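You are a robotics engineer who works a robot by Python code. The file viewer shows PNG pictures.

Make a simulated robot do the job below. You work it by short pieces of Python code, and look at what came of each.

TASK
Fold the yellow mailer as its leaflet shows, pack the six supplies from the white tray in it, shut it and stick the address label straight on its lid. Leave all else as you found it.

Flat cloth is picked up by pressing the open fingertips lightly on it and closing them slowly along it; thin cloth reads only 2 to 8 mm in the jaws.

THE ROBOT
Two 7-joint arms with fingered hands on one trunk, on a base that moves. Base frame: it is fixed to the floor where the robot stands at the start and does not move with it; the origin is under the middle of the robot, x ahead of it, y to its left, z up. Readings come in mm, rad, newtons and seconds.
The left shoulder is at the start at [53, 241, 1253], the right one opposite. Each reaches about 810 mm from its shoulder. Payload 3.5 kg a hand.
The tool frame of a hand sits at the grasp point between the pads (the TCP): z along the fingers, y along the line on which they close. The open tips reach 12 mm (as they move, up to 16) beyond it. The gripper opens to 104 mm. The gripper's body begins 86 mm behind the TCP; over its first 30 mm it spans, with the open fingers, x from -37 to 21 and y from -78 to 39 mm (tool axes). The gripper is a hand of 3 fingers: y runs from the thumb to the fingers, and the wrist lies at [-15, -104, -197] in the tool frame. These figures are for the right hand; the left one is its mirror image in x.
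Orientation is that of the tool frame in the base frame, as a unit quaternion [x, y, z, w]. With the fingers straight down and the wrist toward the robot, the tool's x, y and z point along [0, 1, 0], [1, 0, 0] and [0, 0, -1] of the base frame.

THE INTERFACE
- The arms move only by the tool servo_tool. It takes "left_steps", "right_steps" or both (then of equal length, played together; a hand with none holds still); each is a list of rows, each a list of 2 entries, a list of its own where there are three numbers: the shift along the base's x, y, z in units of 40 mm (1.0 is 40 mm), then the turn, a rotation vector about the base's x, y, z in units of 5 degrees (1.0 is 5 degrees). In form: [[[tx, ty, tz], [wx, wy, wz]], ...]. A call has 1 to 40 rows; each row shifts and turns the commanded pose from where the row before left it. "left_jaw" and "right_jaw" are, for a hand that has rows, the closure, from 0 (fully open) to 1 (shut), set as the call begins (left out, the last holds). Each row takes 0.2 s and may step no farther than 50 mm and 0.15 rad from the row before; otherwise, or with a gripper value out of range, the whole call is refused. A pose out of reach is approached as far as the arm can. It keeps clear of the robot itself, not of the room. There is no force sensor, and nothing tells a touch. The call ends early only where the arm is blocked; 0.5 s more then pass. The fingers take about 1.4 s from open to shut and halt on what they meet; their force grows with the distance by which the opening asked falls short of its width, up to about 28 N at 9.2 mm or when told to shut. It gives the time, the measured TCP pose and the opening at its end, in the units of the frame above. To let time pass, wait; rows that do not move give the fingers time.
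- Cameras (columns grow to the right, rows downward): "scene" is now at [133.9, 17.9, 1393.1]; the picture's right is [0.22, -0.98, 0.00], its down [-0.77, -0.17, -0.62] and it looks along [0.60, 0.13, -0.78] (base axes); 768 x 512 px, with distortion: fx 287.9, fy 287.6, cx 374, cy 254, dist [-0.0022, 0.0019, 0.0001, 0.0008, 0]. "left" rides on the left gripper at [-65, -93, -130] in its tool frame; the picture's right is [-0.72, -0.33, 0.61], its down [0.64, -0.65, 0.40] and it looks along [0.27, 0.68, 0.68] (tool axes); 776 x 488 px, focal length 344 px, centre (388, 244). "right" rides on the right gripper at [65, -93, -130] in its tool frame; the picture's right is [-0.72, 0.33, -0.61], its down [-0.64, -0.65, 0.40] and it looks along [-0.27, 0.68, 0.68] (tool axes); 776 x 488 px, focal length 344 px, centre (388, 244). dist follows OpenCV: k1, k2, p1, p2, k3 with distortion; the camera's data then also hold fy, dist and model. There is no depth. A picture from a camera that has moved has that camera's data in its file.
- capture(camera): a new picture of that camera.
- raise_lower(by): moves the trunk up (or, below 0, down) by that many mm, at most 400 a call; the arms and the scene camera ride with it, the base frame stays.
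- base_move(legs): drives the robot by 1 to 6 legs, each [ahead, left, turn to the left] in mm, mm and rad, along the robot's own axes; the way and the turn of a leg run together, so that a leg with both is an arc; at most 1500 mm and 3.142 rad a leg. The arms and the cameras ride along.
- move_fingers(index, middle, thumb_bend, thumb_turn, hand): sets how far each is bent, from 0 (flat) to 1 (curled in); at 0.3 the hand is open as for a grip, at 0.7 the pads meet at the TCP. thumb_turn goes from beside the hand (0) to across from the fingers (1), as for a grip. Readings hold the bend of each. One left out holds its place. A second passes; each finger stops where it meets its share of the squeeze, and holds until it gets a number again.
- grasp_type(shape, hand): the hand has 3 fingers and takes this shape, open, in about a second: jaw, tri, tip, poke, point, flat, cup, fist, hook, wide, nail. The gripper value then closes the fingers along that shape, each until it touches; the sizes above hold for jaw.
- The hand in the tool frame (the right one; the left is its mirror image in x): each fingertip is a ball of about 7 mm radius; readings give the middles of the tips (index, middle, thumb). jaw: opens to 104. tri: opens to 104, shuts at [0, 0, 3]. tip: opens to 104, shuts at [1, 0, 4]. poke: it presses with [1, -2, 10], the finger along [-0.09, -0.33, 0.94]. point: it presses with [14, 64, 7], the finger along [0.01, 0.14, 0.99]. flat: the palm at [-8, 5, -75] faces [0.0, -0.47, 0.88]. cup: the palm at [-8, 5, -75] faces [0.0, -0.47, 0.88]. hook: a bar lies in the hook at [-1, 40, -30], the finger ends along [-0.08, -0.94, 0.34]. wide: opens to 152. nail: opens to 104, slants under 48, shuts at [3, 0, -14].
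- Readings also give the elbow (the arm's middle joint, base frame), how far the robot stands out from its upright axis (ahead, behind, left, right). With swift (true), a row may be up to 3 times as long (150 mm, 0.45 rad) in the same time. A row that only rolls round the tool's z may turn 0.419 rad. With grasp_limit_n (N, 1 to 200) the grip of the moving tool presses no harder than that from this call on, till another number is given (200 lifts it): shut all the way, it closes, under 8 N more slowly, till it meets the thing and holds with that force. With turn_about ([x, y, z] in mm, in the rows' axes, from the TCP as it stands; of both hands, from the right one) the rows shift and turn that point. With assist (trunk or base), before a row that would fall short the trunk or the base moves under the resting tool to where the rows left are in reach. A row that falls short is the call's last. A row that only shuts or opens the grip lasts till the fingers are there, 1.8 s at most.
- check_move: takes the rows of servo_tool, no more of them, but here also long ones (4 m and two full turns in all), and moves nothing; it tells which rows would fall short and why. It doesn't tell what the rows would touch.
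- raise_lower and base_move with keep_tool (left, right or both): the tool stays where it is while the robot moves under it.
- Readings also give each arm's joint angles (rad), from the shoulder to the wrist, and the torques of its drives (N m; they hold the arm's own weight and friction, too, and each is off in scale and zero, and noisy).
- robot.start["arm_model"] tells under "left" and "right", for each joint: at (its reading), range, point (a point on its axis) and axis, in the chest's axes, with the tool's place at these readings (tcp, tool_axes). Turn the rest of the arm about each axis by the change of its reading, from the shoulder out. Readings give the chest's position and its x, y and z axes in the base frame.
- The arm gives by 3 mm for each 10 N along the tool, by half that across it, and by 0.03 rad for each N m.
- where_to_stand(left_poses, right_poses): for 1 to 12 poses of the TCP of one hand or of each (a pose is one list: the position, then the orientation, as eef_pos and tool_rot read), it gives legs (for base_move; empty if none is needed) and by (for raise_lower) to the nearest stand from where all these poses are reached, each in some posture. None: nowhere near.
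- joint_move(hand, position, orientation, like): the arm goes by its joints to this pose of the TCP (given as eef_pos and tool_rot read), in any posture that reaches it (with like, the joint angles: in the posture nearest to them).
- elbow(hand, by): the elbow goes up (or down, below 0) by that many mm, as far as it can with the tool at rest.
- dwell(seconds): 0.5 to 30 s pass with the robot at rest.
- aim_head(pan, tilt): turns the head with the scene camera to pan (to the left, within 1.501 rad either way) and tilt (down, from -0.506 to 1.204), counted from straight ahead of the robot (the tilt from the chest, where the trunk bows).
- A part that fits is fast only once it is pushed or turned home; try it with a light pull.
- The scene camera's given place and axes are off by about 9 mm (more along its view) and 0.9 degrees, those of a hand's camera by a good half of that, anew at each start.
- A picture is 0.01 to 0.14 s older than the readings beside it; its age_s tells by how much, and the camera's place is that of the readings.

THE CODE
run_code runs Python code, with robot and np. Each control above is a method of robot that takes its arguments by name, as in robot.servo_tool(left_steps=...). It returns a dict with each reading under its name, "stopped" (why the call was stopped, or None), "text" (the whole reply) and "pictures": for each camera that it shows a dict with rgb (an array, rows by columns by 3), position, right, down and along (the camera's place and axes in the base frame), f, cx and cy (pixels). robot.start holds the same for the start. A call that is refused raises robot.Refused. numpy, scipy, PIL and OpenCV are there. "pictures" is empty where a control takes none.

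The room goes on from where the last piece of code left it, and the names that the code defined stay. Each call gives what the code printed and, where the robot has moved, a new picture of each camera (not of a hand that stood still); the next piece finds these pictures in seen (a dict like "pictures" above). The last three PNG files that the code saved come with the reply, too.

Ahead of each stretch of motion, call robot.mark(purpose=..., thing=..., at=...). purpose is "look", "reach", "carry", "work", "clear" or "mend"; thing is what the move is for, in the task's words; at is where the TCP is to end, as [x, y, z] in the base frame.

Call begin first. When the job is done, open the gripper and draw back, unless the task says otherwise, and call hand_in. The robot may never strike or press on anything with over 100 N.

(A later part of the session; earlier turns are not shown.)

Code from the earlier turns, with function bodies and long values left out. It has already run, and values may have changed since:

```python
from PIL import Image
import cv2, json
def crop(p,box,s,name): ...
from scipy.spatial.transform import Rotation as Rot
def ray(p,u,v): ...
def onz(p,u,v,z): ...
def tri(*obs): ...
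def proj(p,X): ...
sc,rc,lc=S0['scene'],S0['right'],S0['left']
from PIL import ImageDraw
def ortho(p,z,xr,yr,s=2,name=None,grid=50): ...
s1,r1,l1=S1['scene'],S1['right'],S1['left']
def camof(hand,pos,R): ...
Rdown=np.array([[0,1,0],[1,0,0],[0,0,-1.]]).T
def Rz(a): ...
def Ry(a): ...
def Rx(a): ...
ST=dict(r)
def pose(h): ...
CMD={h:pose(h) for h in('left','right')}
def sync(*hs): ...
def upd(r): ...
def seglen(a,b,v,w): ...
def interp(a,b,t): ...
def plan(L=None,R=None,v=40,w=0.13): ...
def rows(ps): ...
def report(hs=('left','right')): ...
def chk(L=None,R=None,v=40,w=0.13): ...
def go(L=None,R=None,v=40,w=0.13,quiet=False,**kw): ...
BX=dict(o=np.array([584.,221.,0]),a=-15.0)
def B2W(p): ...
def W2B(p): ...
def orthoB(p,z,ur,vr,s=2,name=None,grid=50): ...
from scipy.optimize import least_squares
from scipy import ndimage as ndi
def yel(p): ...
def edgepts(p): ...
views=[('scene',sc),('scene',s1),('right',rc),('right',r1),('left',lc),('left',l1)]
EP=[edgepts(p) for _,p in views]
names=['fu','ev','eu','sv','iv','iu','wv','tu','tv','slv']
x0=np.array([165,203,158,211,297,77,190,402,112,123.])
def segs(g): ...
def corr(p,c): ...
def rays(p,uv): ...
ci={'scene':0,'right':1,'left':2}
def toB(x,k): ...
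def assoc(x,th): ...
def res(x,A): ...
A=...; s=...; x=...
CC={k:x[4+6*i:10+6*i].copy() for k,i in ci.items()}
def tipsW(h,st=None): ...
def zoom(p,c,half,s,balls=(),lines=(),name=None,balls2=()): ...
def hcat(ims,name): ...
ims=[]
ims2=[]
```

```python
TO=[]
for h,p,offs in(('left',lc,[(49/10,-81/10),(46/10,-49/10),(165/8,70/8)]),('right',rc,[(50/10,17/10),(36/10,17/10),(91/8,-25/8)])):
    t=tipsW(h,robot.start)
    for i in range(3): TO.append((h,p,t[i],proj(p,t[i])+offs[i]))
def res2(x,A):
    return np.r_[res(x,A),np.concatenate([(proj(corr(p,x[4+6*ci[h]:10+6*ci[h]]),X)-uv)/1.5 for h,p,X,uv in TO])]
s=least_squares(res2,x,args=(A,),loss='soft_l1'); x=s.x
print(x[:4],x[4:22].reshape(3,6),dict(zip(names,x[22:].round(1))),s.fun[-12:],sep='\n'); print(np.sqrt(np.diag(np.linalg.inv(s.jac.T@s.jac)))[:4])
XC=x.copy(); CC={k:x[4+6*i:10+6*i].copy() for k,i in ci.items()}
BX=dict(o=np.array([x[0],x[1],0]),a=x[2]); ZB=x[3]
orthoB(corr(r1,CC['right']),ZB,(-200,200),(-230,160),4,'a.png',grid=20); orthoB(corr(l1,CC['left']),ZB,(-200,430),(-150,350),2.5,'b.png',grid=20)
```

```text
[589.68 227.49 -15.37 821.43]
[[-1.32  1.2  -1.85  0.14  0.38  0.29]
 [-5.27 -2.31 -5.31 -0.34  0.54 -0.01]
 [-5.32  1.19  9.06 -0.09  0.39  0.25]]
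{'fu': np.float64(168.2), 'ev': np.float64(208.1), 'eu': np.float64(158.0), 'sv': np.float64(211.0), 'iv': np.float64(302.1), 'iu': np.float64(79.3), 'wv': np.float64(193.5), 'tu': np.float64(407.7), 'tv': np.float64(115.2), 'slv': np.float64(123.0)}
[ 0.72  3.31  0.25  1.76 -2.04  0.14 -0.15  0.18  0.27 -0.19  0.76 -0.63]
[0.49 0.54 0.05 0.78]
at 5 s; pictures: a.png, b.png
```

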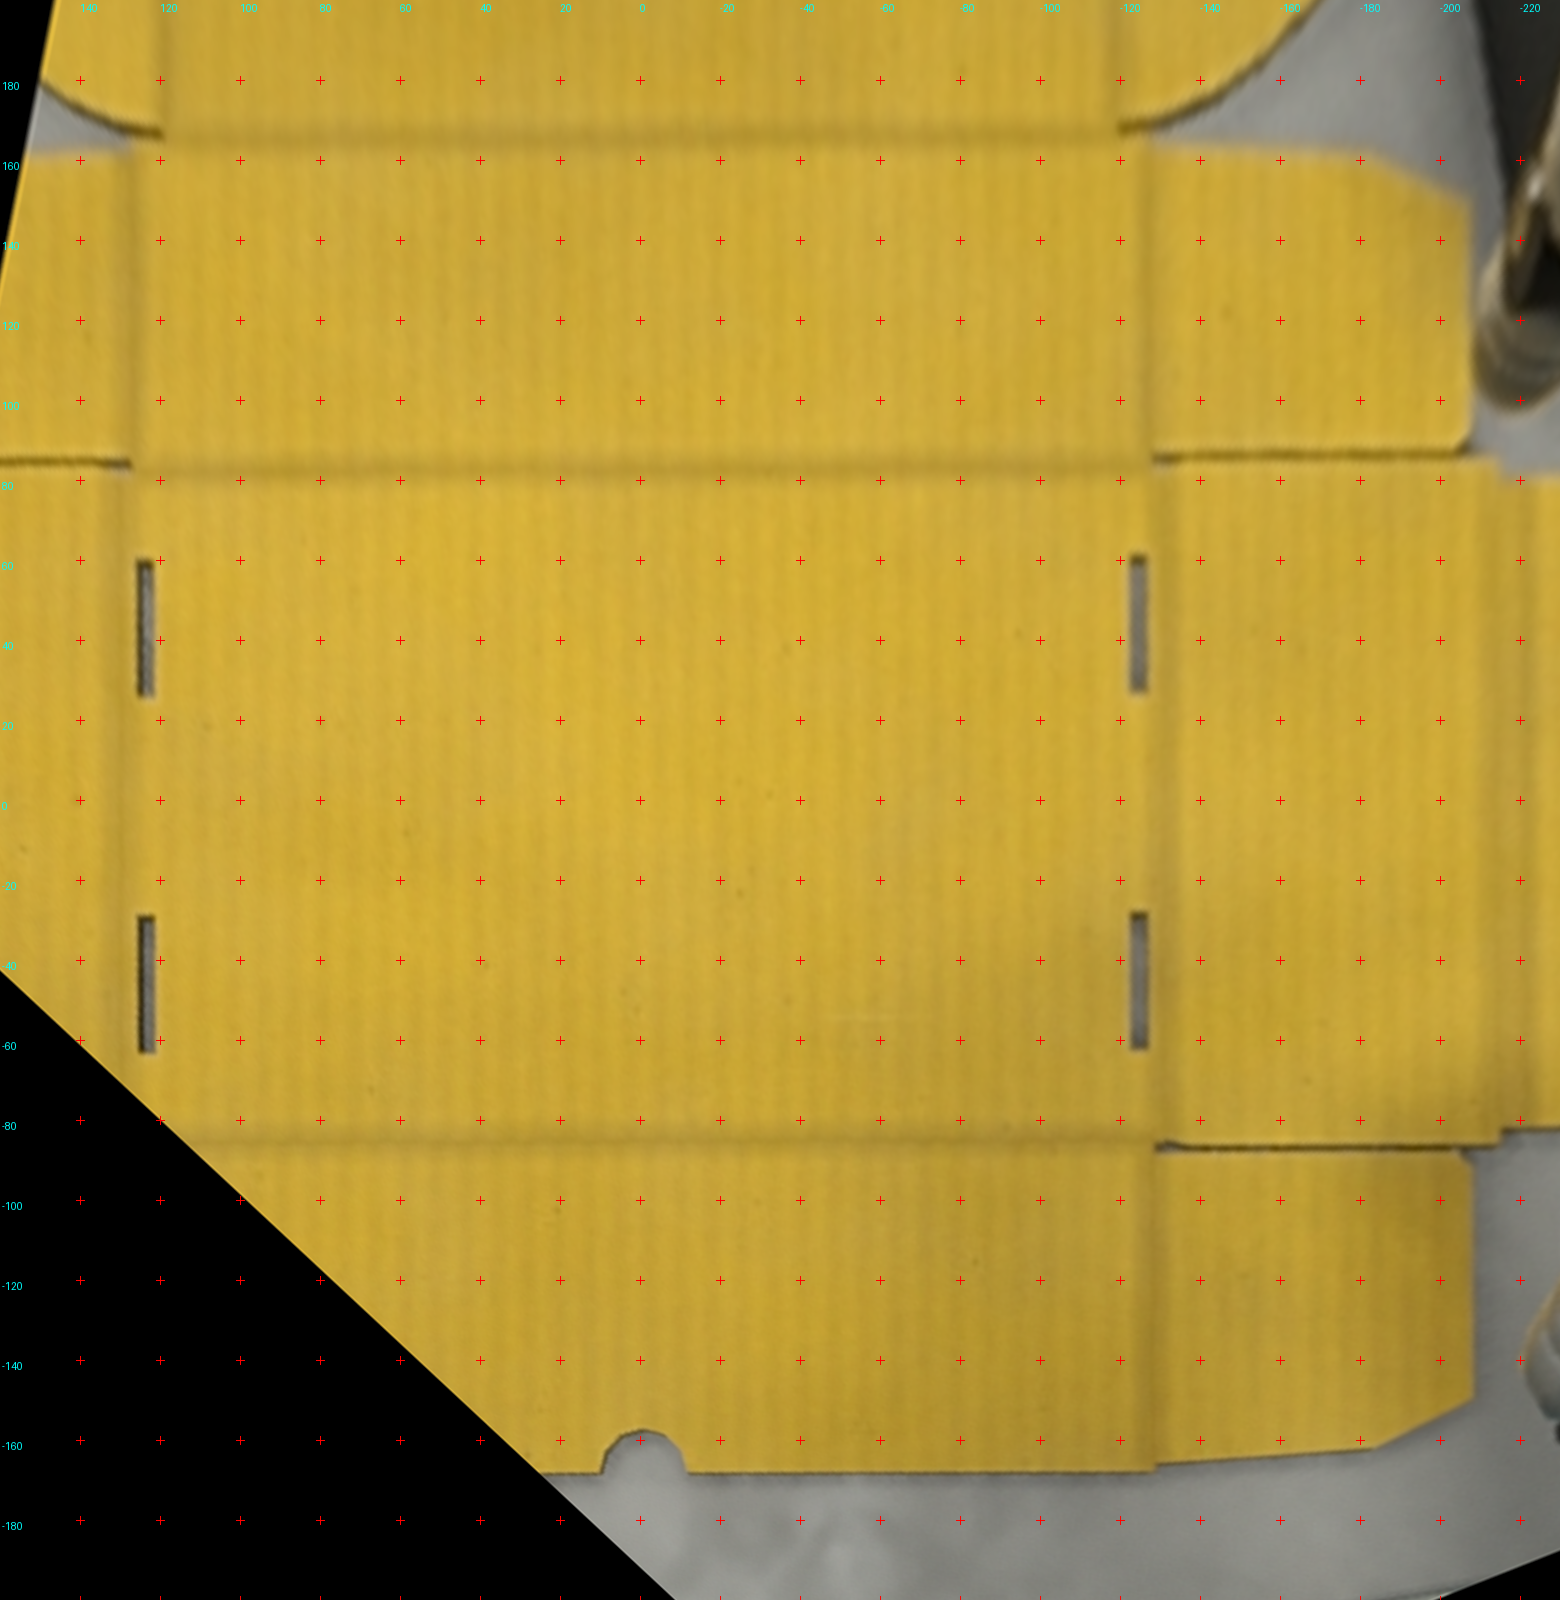

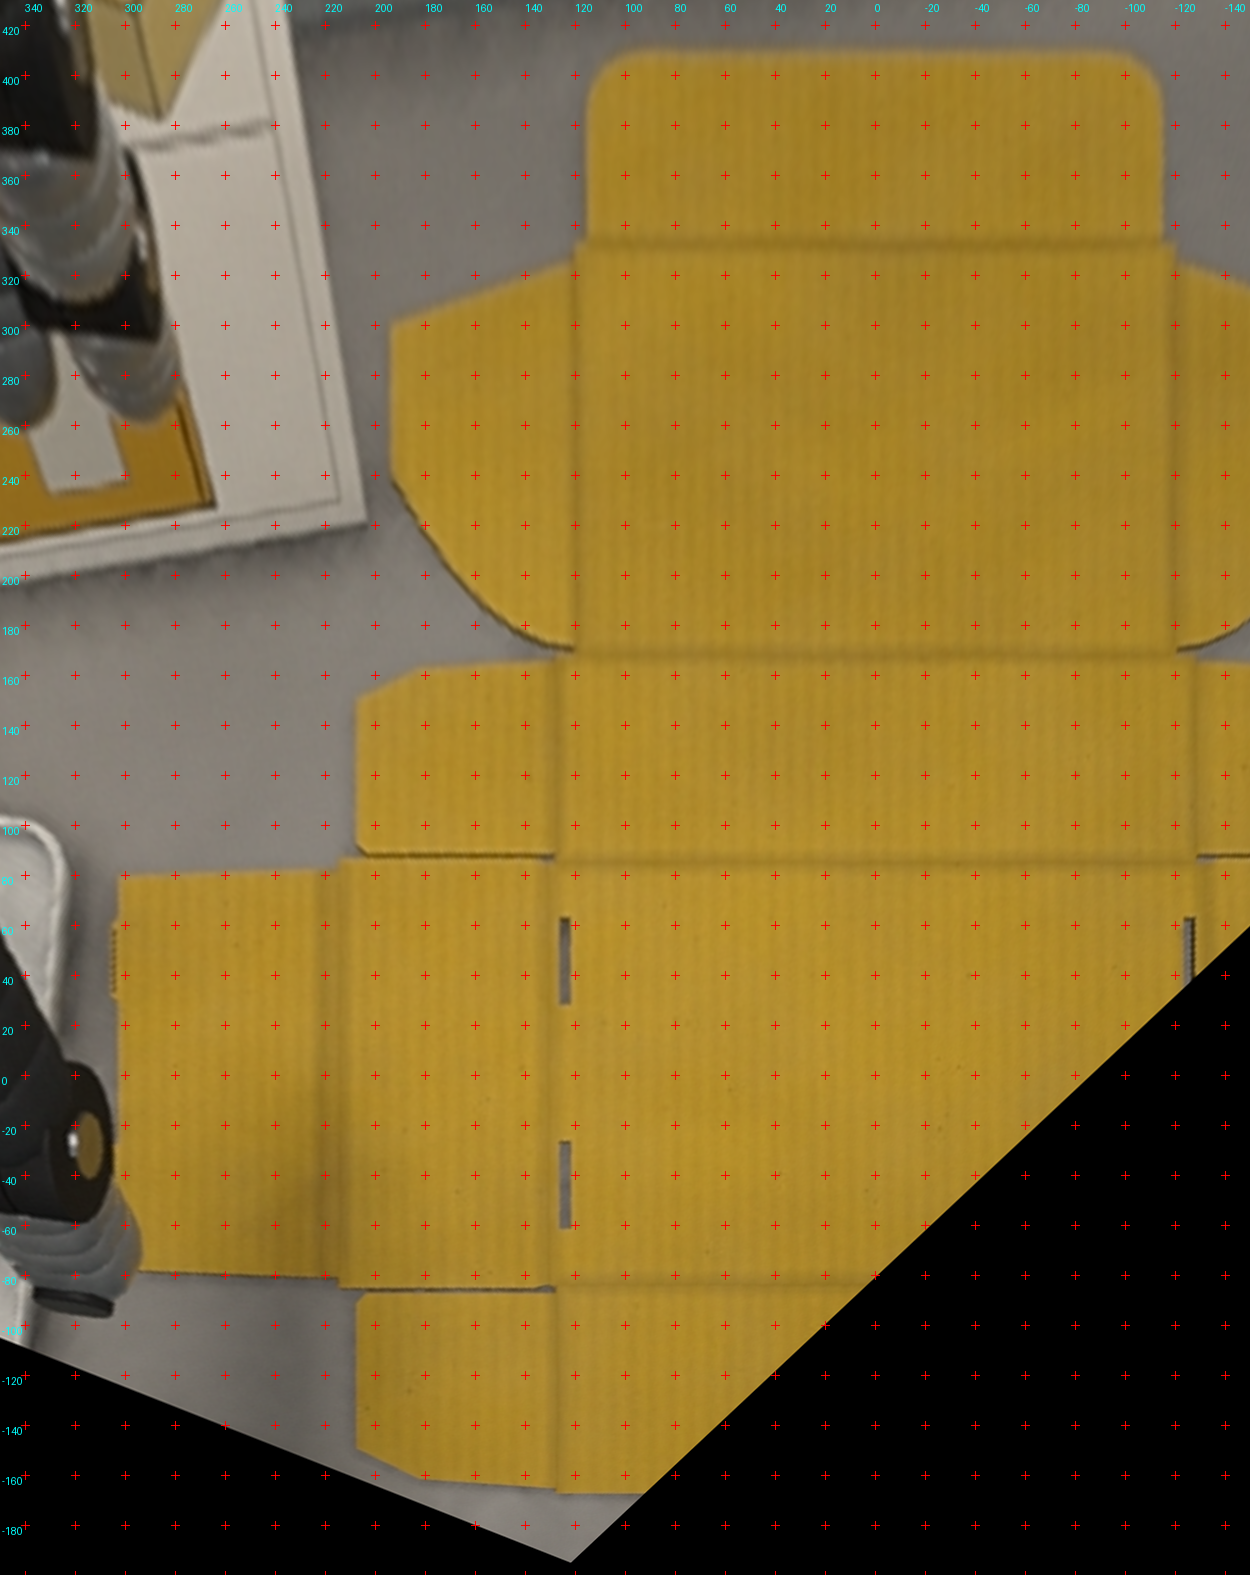

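```python
ZT=820.0
def ori(yaw=0,pitch=0,roll=0): return Rz(BX['a']+yaw)@Ry(-pitch)@Rx(roll)@Rdown
def PB(u,v,h): return B2W([u,v,ZT+h])
def toBh(p): return W2B(p)-[0,0,ZT]
def at(b,R,off=(0,0,0)): return (PB(*b)-R@np.array(off,float),R)
def cam(n): return corr(robot.capture(camera=n)['pictures'][n],CC[n])
def tipsB(h): return toBh(tipsW(h)).round(1)
for yaw in(90,70):
    chk(R=[at((-15,-70,60),ori(yaw)),at((-15,-70,12),ori(yaw))])
for pit in (15,30,45):
    chk(L=[at((-190,70,60),ori(0,pit)),at((-160,70,15),ori(0,pit)),at((-60,70,70),ori(0,pit))])
```

```text
every row is in reach
right fingertips at the last pose, as now bent (base frame): [[564.0, 221.0, 829.0], [581.0, 217.0, 828.0], [539.0, 106.0, 830.0]]
every row is in reach
right fingertips at the last pose, as now bent (base frame): [[583.0, 214.0, 829.0], [598.0, 205.0, 828.0], [521.0, 115.0, 830.0]]
left hand would fall short: row 9 (row 9: the arm would meet the robot's body; short by 26.0 mm and 0.07 rad; another posture of the arm reaches the last pose; with assist the robot looks for a place from which the rows are in reach)
left fingertips at the last pose, as now bent (base frame): [[603.0, 289.0, 902.0], [609.0, 305.0, 901.0], [496.0, 325.0, 873.0]]
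left hand would fall short: row 7, 8, 9 (row 7: joint 3, 6 at its end (1 is at the shoulder); short by 28.0 mm and 0.07 rad; another posture of the arm reaches the last pose; with assist the robot looks for a place from which the rows are in reach)
left fingertips at the last pose, as now bent (base frame): [[599.0, 290.0, 917.0], [604.0, 306.0, 916.0], [502.0, 323.0, 859.0]]
left hand would fall short: row 5, 6, 7, 8, 9 (row 5: joint 3, 6, 7 at its end (1 is at the shoulder); short by 42.0 mm and 0.122 rad; another posture of the arm reaches the last pose; with assist the robot looks for a place from which the rows are in reach)
left fingertips at the last pose, as now bent (base frame): [[590.0, 292.0, 929.0], [596.0, 308.0, 929.0], [511.0, 321.0, 847.0]]
at 5 s; pictures: scene
```

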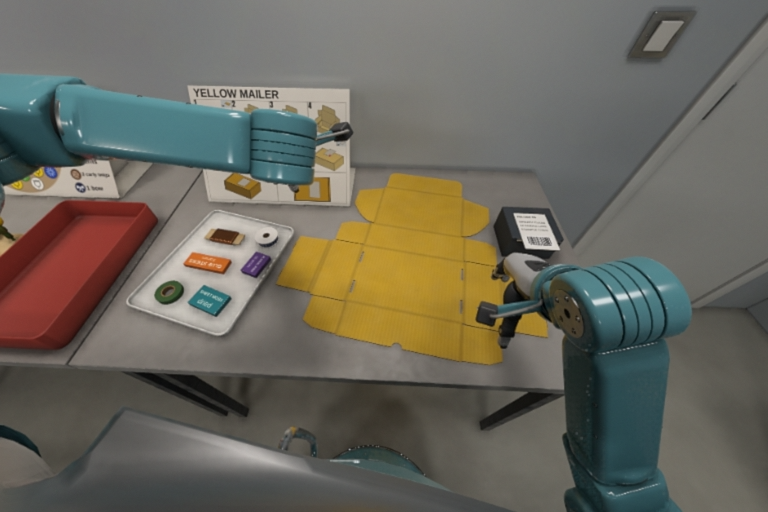

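```python
AM=robot.start['arm_model']
def fkc(h,q,pts=False):
    m=AM[h]; R=np.eye(3); t=np.zeros(3); P=[];Ax=[]
    for i in range(7):
        a=np.array(m['axis'][i]); a/=np.linalg.norm(a); p=np.array(m['point'][i]); P.append(R@p+t); Ax.append(R@a)
        Ri=Rot.from_rotvec(a*(q[i]-m['at'][i])).as_matrix(); t=R@(p-Ri@p)+t; R=R@Ri
    out=(R@np.array(m['tcp'])+t,R@np.array(m['tool_axes']).T)
    return out+(np.array(P),np.array(Ax)) if pts else out
def chest(): return np.array(ST['chest position']),np.array(ST['chest axes']).T
def fk(h,q,ch=None):
    c,Rc=ch or chest(); p,R,P,_=fkc(h,q,True); return c+Rc@p,Rc@R,c+P@Rc.T
def ik(h,T,q0,ch=None,it=60,mid=0.0):
    c,Rc=ch or chest(); pt=Rc.T@(T[0]-c); Rt=Rc.T@T[1]; q=np.array(q0,float); lo,hi=np.array(AM[h]['range']).T
    for k in range(it):
        p,R,P,Ax=fkc(h,q,True); e=np.r_[(pt-p)/200,Rot.from_matrix(Rt@R.T).as_rotvec()]
        if np.linalg.norm(e)<2e-3 and (mid==0 or k>25): break
        J=np.vstack([np.cross(Ax,p-P).T/200,Ax.T])
        for _ in range(2):
            Ji=J.T@np.linalg.inv(J@J.T+1e-3*np.eye(6)); z=(q-(lo+hi)/2)/((hi-lo)/2)
            dq=Ji@e-(np.eye(7)-Ji@J)@(z**5)*mid*(k<25)
            bad=((q<=lo)&(dq<0))|((q>=hi)&(dq>0))
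            if not bad.any(): break
            J[:,bad]=0
        dq*=min(1,0.3/np.abs(dq).max()); q=np.clip(q+dq,lo,hi)
    return q,np.linalg.norm(e)
def sols(h,T,n=14,ch=None):
    lo,hi=np.array(AM[h]['range']).T; out=[]; g=np.random.default_rng(1)
    for i in range(n):
        q,e=ik(h,T,g.uniform(lo,hi)*0.7+0.3*(lo+hi)/2,ch,mid=0.5)
        if e<5e-3 and all(np.abs(q-o[0]).max()>0.4 for o in out): out.append((q,np.minimum(q-lo,hi-q).min(),toBh(fk(h,q,ch)[2][3])))
    return sorted(out,key=lambda o:-o[1])
for h in('left','right'): print(fk(h,ST[h+'_joint angles'])[0],ST[h+'_eef_pos'],fk(h,ST[h+'_joint angles'])[2][3],ST[h+'_elbow'])
print(toBh(ST['chest position']))
for yaw,pit in((0,15),(0,30),(-20,30),(-35,30)):
    print(yaw,pit)
    for o in sols('left',at((-160,90,15),ori(yaw,pit))): print('  ',o[0],round(o[1],2),o[2].round())
```

```text
[ 661.58  488.4  1098.04] [661.1, 489.6, 1099.6] [ 475.82  686.27 1268.86] [474.5, 685.1, 1269.9]
[426.96 116.96 985.71] [427.8, 117.6, 986.2] [162.55  56.78 965.15] [161.4, 54.3, 966.2]
[-483.2  -20.6  434.1]
0 15
   [ 0.49  0.65 -1.41  2.19 -0.41 -1.48  1.47] 0.32 [-362.  380.  196.]
   [ 0.06  0.49 -0.94  2.19 -0.53 -1.29  1.09] 0.32 [-458.  343.  155.]
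   [-0.28  0.14 -0.54  2.19 -0.56 -1.02  0.62] 0.32 [-550.  248.  143.]
0 30
   [ 0.02  0.55 -1.08  2.09 -0.94 -1.18  1.39] 0.42 [-471.  356.  161.]
   [-0.51 -0.05 -0.39  2.09 -0.89 -0.48  0.7 ] 0.36 [-612.  194.  169.]
   [ 1.03  0.47 -2.22  2.09 -0.49 -1.82  2.09] 0.19 [-251.  339.  253.]
-20 30
   [-0.47  0.08 -0.24  2.14  0.19 -0.41 -0.28] 0.38 [-603.  237.  163.]
   [ 0.19  0.81 -1.2   2.14 -0.82 -0.87  1.45] 0.38 [-433.  420.  207.]
   [ 0.6   0.84 -1.68  2.14 -0.81 -1.09  1.7 ] 0.38 [-361.  427.  237.]
   [ 1.11  0.68 -2.29  2.14 -0.72 -1.39  2.02] 0.27 [-265.  394.  286.]
   [-0.52 -0.27 -0.02  2.14 -2.47  0.58  2.13] 0.13 [-607.  137.  178.]
   [ 2.95  2.54  2.43  2.14 -0.69 -0.6   1.03] 0.02 [-519.  374.  177.]
   [ 2.96  2.53  2.41  2.14  2.45  0.61 -2.09] 0.01 [-516.  376.  177.]
-35 30
   [-0.38  0.26 -0.21  2.1   0.74 -0.51 -0.67] 0.41 [-574.  290.  158.]
   [ 0.26  0.93 -1.19  2.1  -0.76 -0.54  1.44] 0.41 [-421.  445.  234.]
   [ 0.71  0.96 -1.73  2.1  -0.88 -0.74  1.76] 0.41 [-356.  451.  269.]
   [-0.41 -0.03 -0.02  2.1  -2.26  0.74  2.11] 0.37 [-585.  210.  154.]
   [ 1.29  0.73 -2.46  2.1  -0.87 -1.12  2.14] 0.1 [-253.  408.  325.]
at 5 s; pictures: none, as the robot has not moved
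```

```python
for yaw,pit in((-20,25),(-10,25),(0,20)):
    chk(L=[at((-100,200,150),ori(yaw,10)),at((-175,90,45),ori(yaw,pit)),at((-150,90,10),ori(yaw,pit)),at((-50,90,70),ori(yaw,pit))])
```

```text
every row is in reach
left fingertips at the last pose, as now bent (base frame): [[606.0, 291.0, 912.0], [617.0, 304.0, 911.0], [523.0, 358.0, 863.0]]
every row is in reach
left fingertips at the last pose, as now bent (base frame): [[611.0, 298.0, 912.0], [619.0, 313.0, 911.0], [517.0, 350.0, 863.0]]
every row is in reach
left fingertips at the last pose, as now bent (base frame): [[617.0, 306.0, 907.0], [623.0, 322.0, 907.0], [513.0, 341.0, 868.0]]
at 5 s; pictures: scene
```

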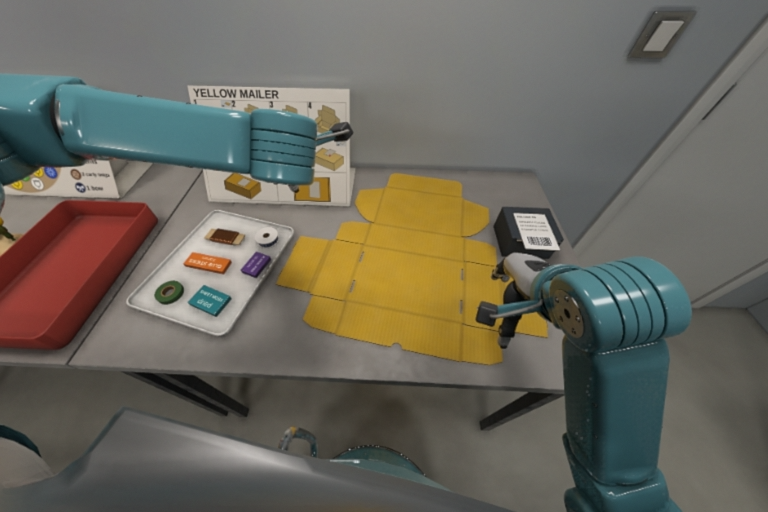

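```python
robot.mark(purpose="reach",thing="front wall of the mailer",at=PB(-165,90,30))
upd(robot.grasp_type(shape='nail',hand='left'))
o=go(L=[at((-100,200,150),ori(-5,10)),at((-165,90,30),ori(-5,20))],R=[at((-60,-100,110),ori(45)),at((-15,-70,32),ori(90))],left_jaw=0.6,right_jaw=0.3)
for h in('left','right'): print(ST[h+'_fingertips'],ST[h+'_bend'],tipsB(h))
```

```text
left [456.6 354.4 849.6] err [ 2.2 -3.6 -0.4] rot err [ 0.1  0.1 -0. ] w 42.5 q [1.131, 0.572, -2.162, 2.232, -0.304, -1.639, 1.983]
right [553.6 162.7 852.1] err [-3.1 -1.3  0.1] rot err [-0.1  0.1  0.1] w 75.4 q [0.789, 0.19, -0.641, 1.204, 1.091, -1.382, -1.075]
[[-0.4, 27.8, -13.9], [8.9, -3.6, -46.9], [-1.1, -29.4, -14.6]] [0.63, 0.93, 0.41, 1.0] [[-140.7   84.8   52.1]
 [-180.5   97.6   72.5]
 [-194.5   88.9   33.3]]
[[5.7, 42.7, 4.1], [-10.5, 43.4, 4.2], [-0.1, -43.7, 4.1]] [0.42, 0.42, 0.41, 0.99] [[ -23.4  -29.4   27.9]
 [  -7.2  -28.6   27.8]
 [ -17.5 -115.7   28.1]]
at 9 s; pictures: scene, right, left
```

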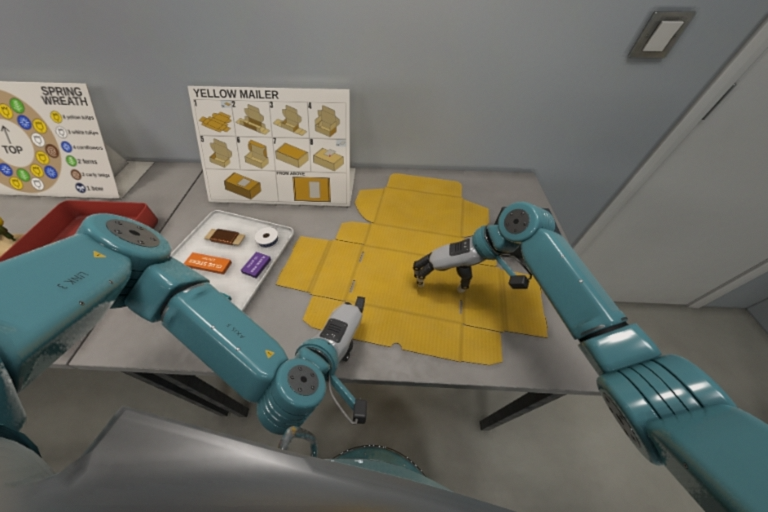

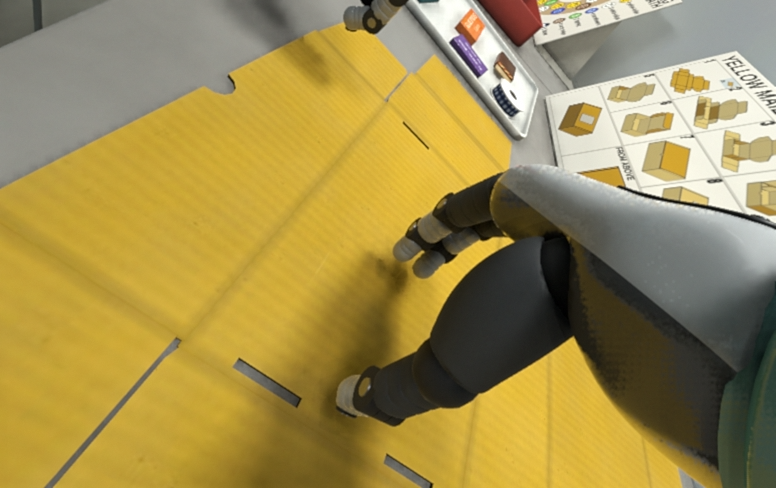

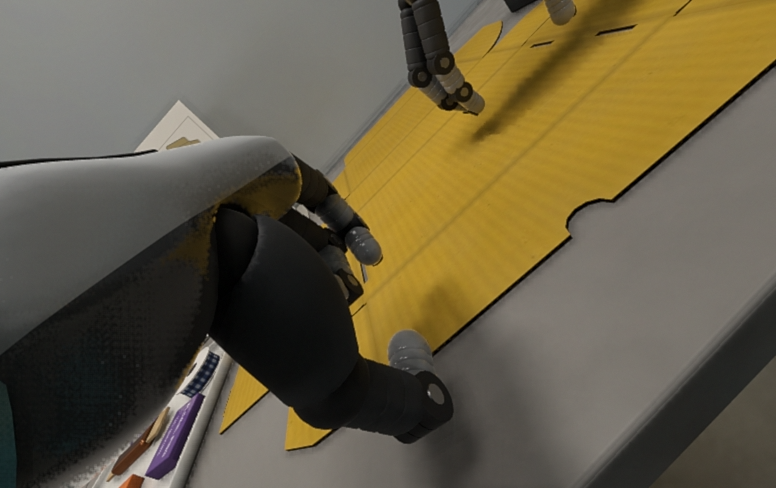

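```python
def blank_lines():
    L=[[(-168,-128),(-168,128)],[(-85,-215),(-85,215)],[(85,-215),(85,215)],[(168,-128),(168,128)],[(-168,128),(168,128)],[(-168,-128),(168,-128)],[(-150,208),(-90,208)],[(-150,-208),(-90,-208)],[(150,208),(90,208)],[(150,-208),(90,-208)],[(-79,302),(79,302)],[(-79,-302),(79,-302)]]
    for a in(1,-1):
        for b in(1,-1): L.append([(a*27.5,b*122),(a*62,b*122),(a*62,b*126.3),(a*27.5,b*126.3),(a*27.5,b*122)])
    return [[PB(u,v,1.5) for u,v in l] for l in L]
def cliplines(p,lines):
    out=[]
    for l in lines:
        for a,b in zip(l[:-1],l[1:]):
            a=np.array(a);b=np.array(b);za=(a-p['position'])@p['along']; zb=(b-p['position'])@p['along']
            if za<20 and zb<20: continue
            if za<20: a=a+(b-a)*(20-za)/(zb-za)
            if zb<20: b=b+(a-b)*(20-zb)/(za-zb)
            out.append([a,b])
    return out
def view(n,name,lines=(),c=None,half=None,s=2,tips=True,p=None):
    p=p or cam(n); Hh,Ww=p['rgb'].shape[:2]
    if c is None: c=(Ww//2,Hh//2); half=(Ww//2,Hh//2)
    elif len(c)==3: c=proj(p,PB(*c))
    t=[b for b in np.vstack([tipsW('left'),tipsW('right')]) if (b-p['position'])@p['along']>30] if tips else []
    zoom(p,c,half,s,t,cliplines(p,lines),name); return p
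pl=view('left','a.png',blank_lines()); pr=view('right','b.png',blank_lines())
hcat([zoom(pr,(370,25),(45,30),9),zoom(pl,(455,80),(60,50),7)],'c.png')
print(o['robot x, y, heading'])
```

```text
[83.2, 340.2, -0.26]
at 9 s; pictures: a.png, b.png, c.png
```

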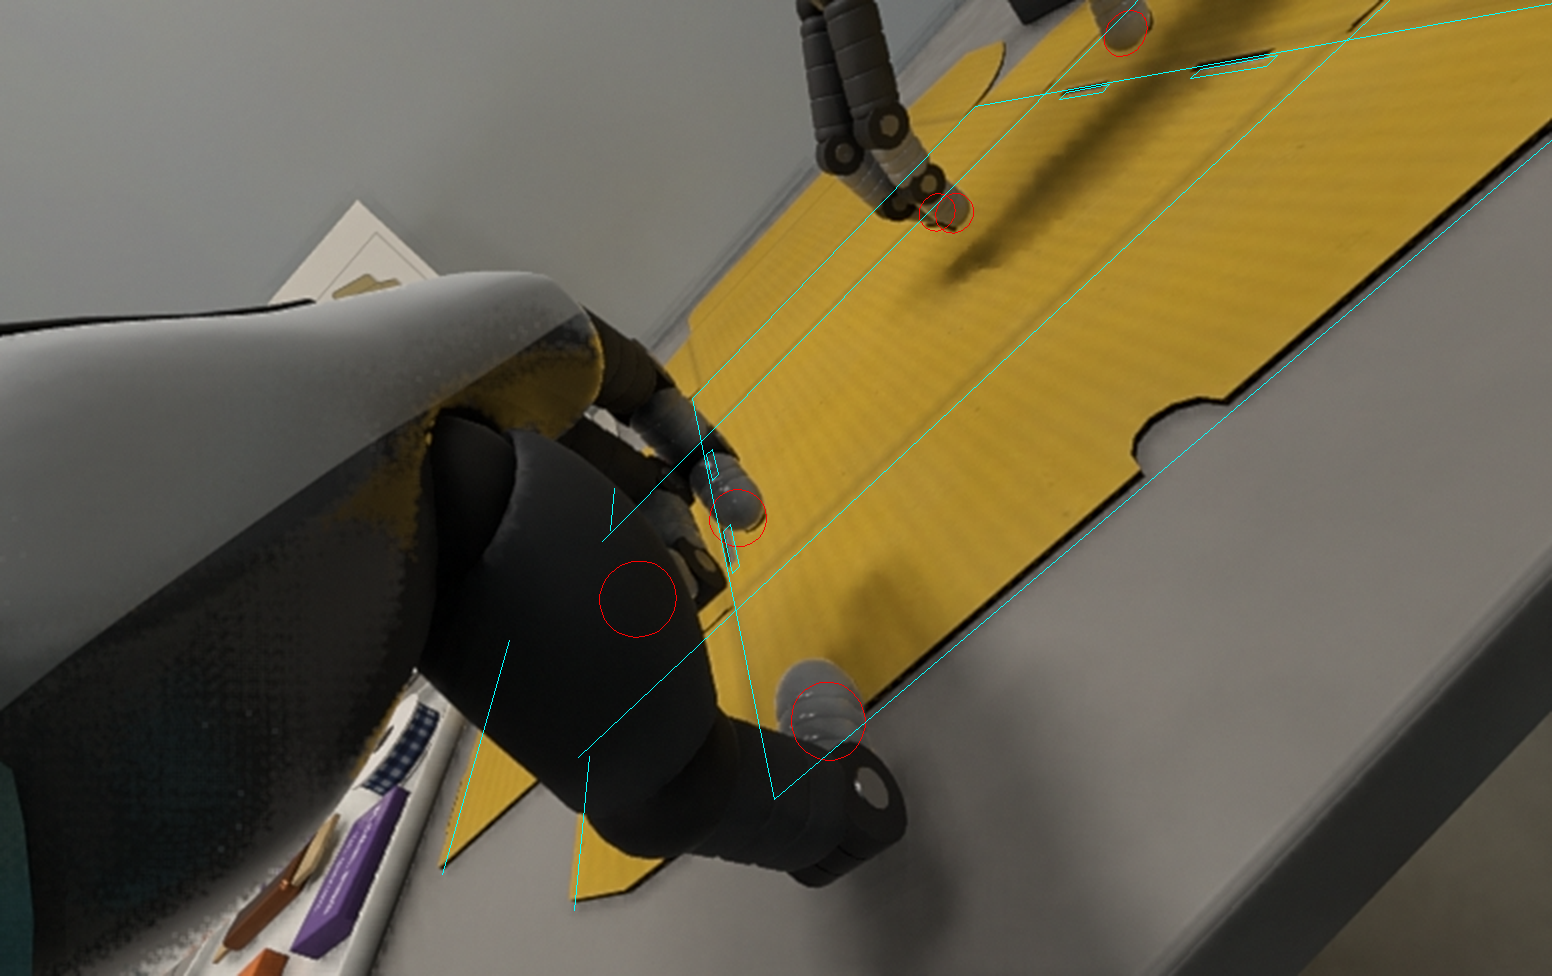

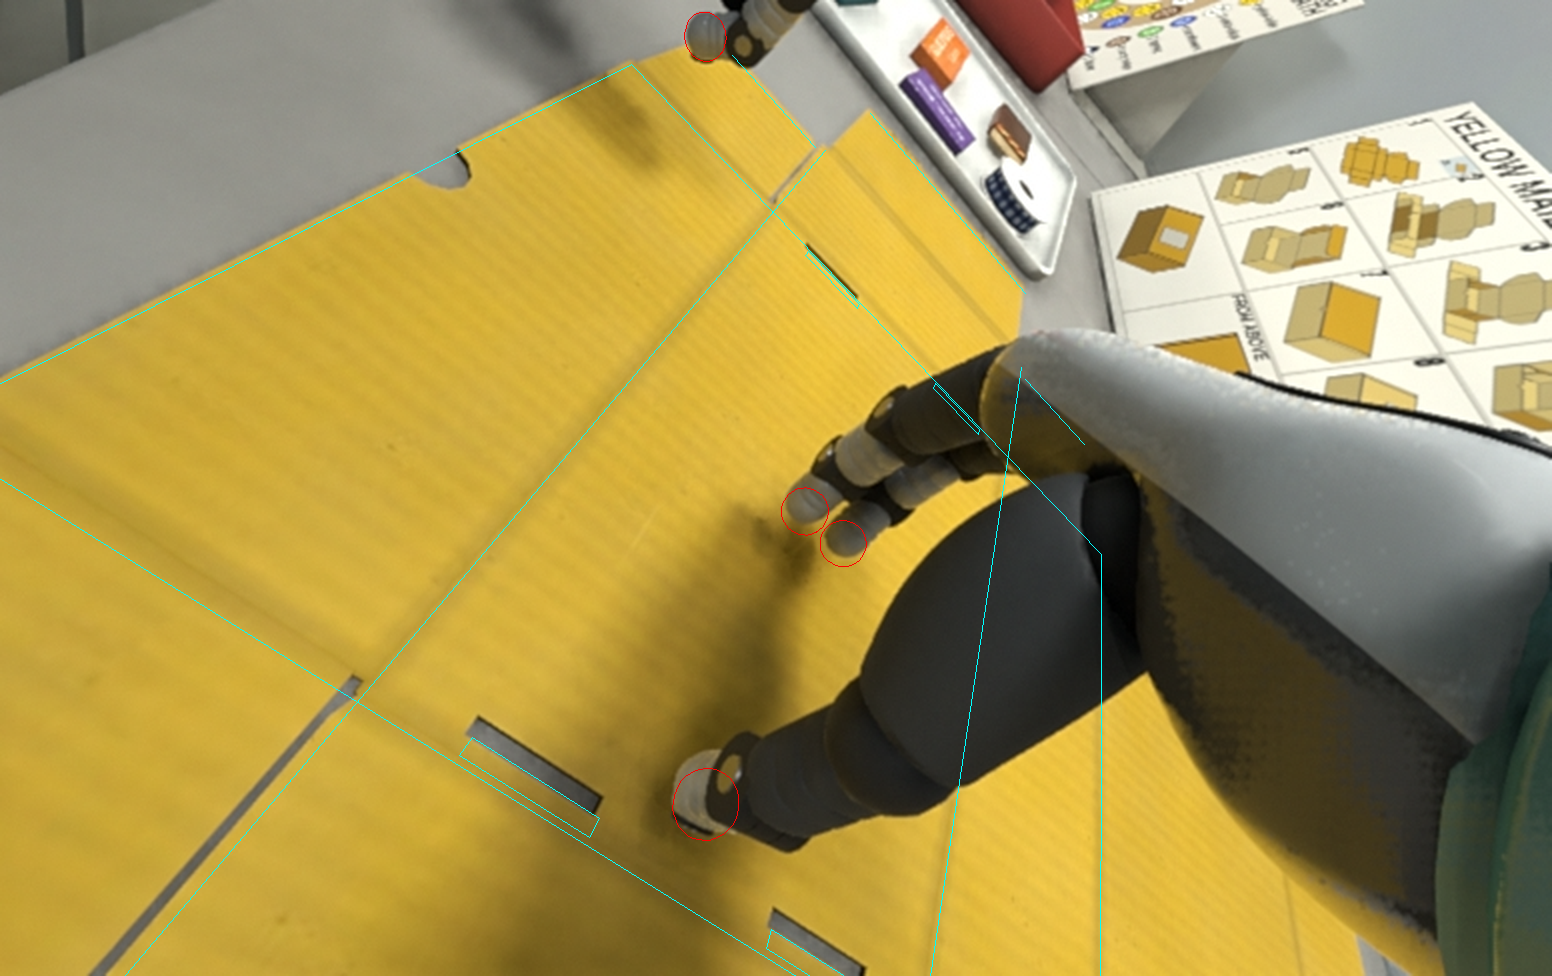

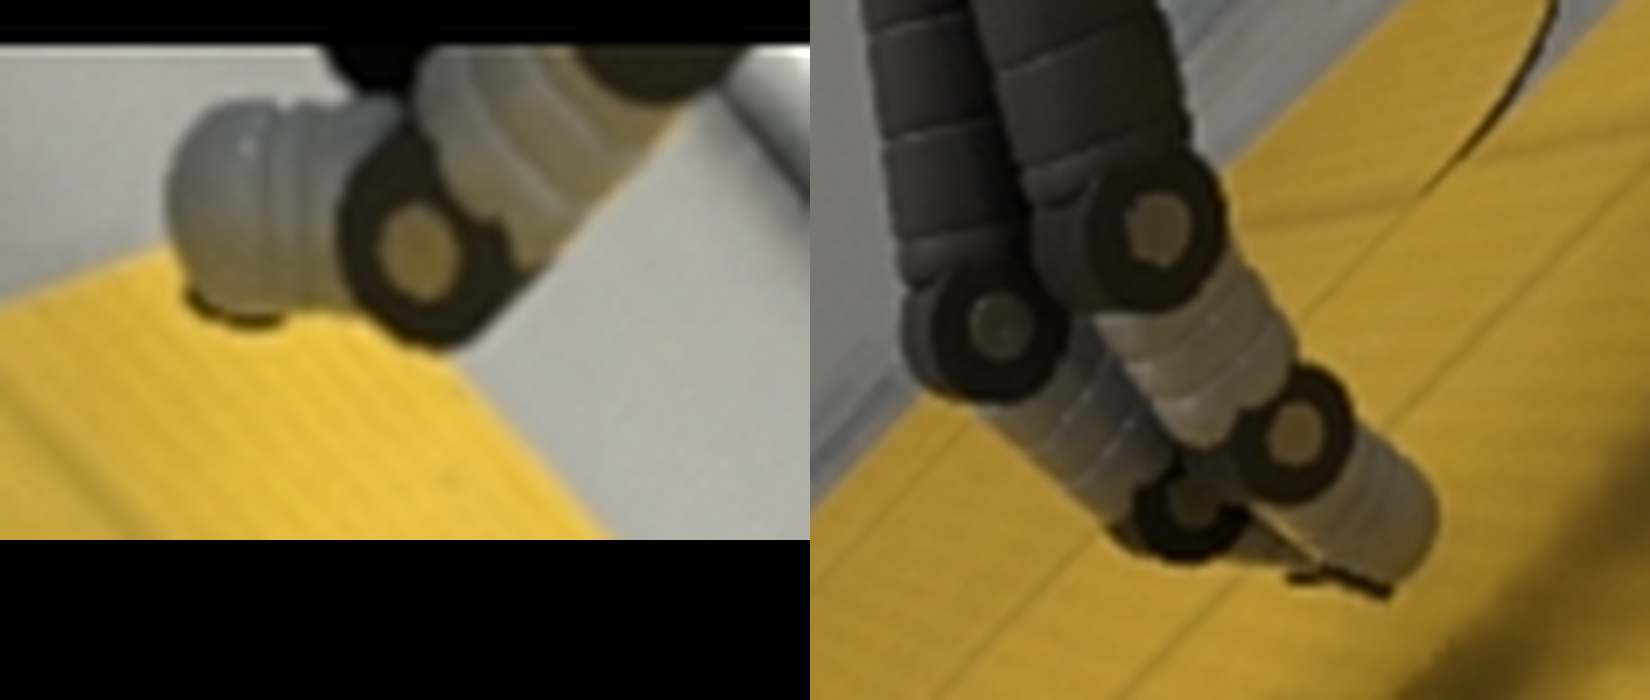

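```python
robot.mark(purpose="reach",thing="floor of the mailer (hold it down)",at=PB(-15,-70,12))
def force(h,tau0):
    q=ST[h+'_joint angles']; c,Rc=chest(); p,R,P,Ax=fkc(h,q,True); J=np.cross(Ax,p-P)@Rc.T/1000
    return (-np.linalg.lstsq(J,np.array(ST[h+'_joint torques'])-tau0,rcond=None)[0]@Rz(BX['a'])).round(1)
tau0=None
for h_ in(21,18,16,14,12,10):
    go(R=[at((-15,-70,h_),ori(90))],quiet=True)
    if tau0 is None: tau0=np.array(ST['right_joint torques'])
    e=pose('right')[0]-CMD['right'][0]
    print(h_,e.round(1),ST['right_width'],tipsB('right')[:,2],force('right',tau0),ST['right_bend'])
    if e[2]>1.3 or ST['right_width']>79 or ST['right_width']<72: break
```

```text
21 [-4.1  0.2  0.3] 75.4 [17.3 17.2 17.1] [0. 0. 0.] [0.42, 0.42, 0.41, 0.99]
18 [-3.6 -0.8 -0.2] 75.4 [13.8 13.7 13.6] [-0.6 -0.4  1.1] [0.42, 0.42, 0.41, 0.99]
16 [-3.  -0.7 -1.3] 75.4 [10.7 10.6 10.5] [-0.1 -0.5  1.1] [0.42, 0.42, 0.41, 0.99]
14 [-1.9 -0.7  1.3] 75.4 [11.4 11.2 11. ] [-0.8  1.6  1.8] [0.42, 0.42, 0.41, 0.99]
12 [-0.6  0.   2.4] 75.0 [10.5 11.5 10.8] [-0.4  0.6  5. ] [0.42, 0.42, 0.4, 0.99]
at 12 s; pictures: scene, right
```

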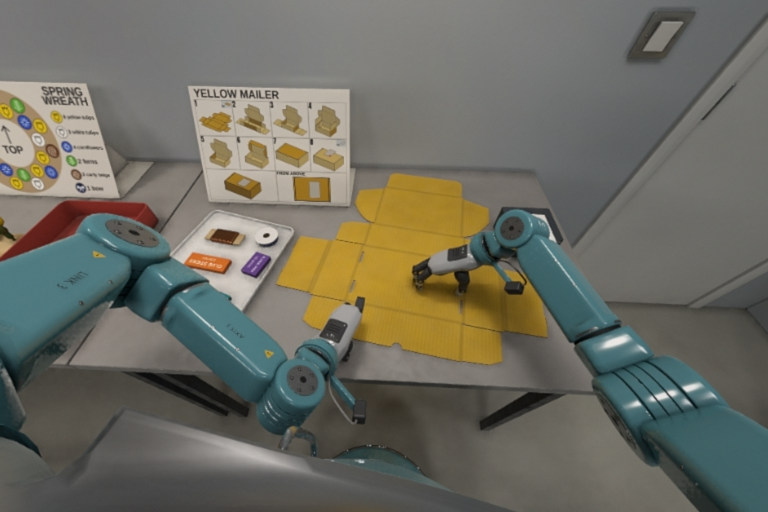

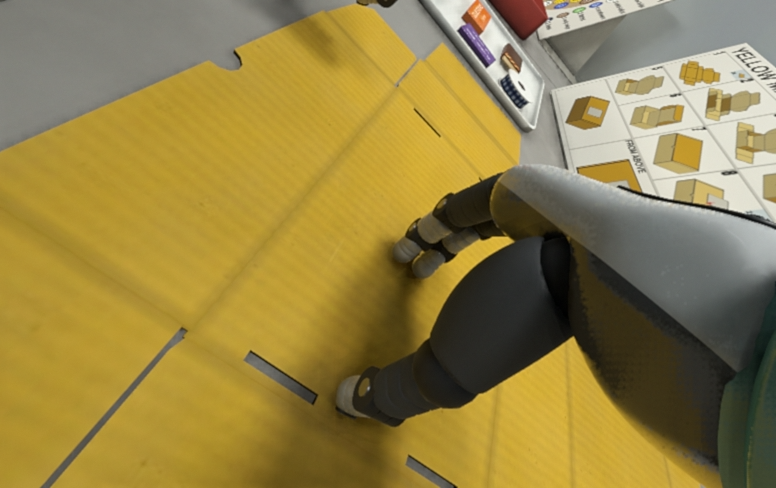

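```python
raw=lambda n: robot.capture(camera=n)['pictures'][n]
l3,r3,s3=raw('left'),raw('right'),raw('scene')
r2=dict(seen['right']); 
# hand-picked slot corners / crease ends (pixels), model coordinates in the blank frame
hcat([zoom(r3,(300,385),(140,105),4),zoom(l3,(600,40),(110,40),4)],'a.png')
hcat([zoom(r3,(330,75),(130,75),5),zoom(l3,(590,215),(45,45),6)],'b.png')
zoom(l3,(270,420),(70,50),8,name='c.png')
```

```text
at 12 s; pictures: a.png, b.png, c.png
```

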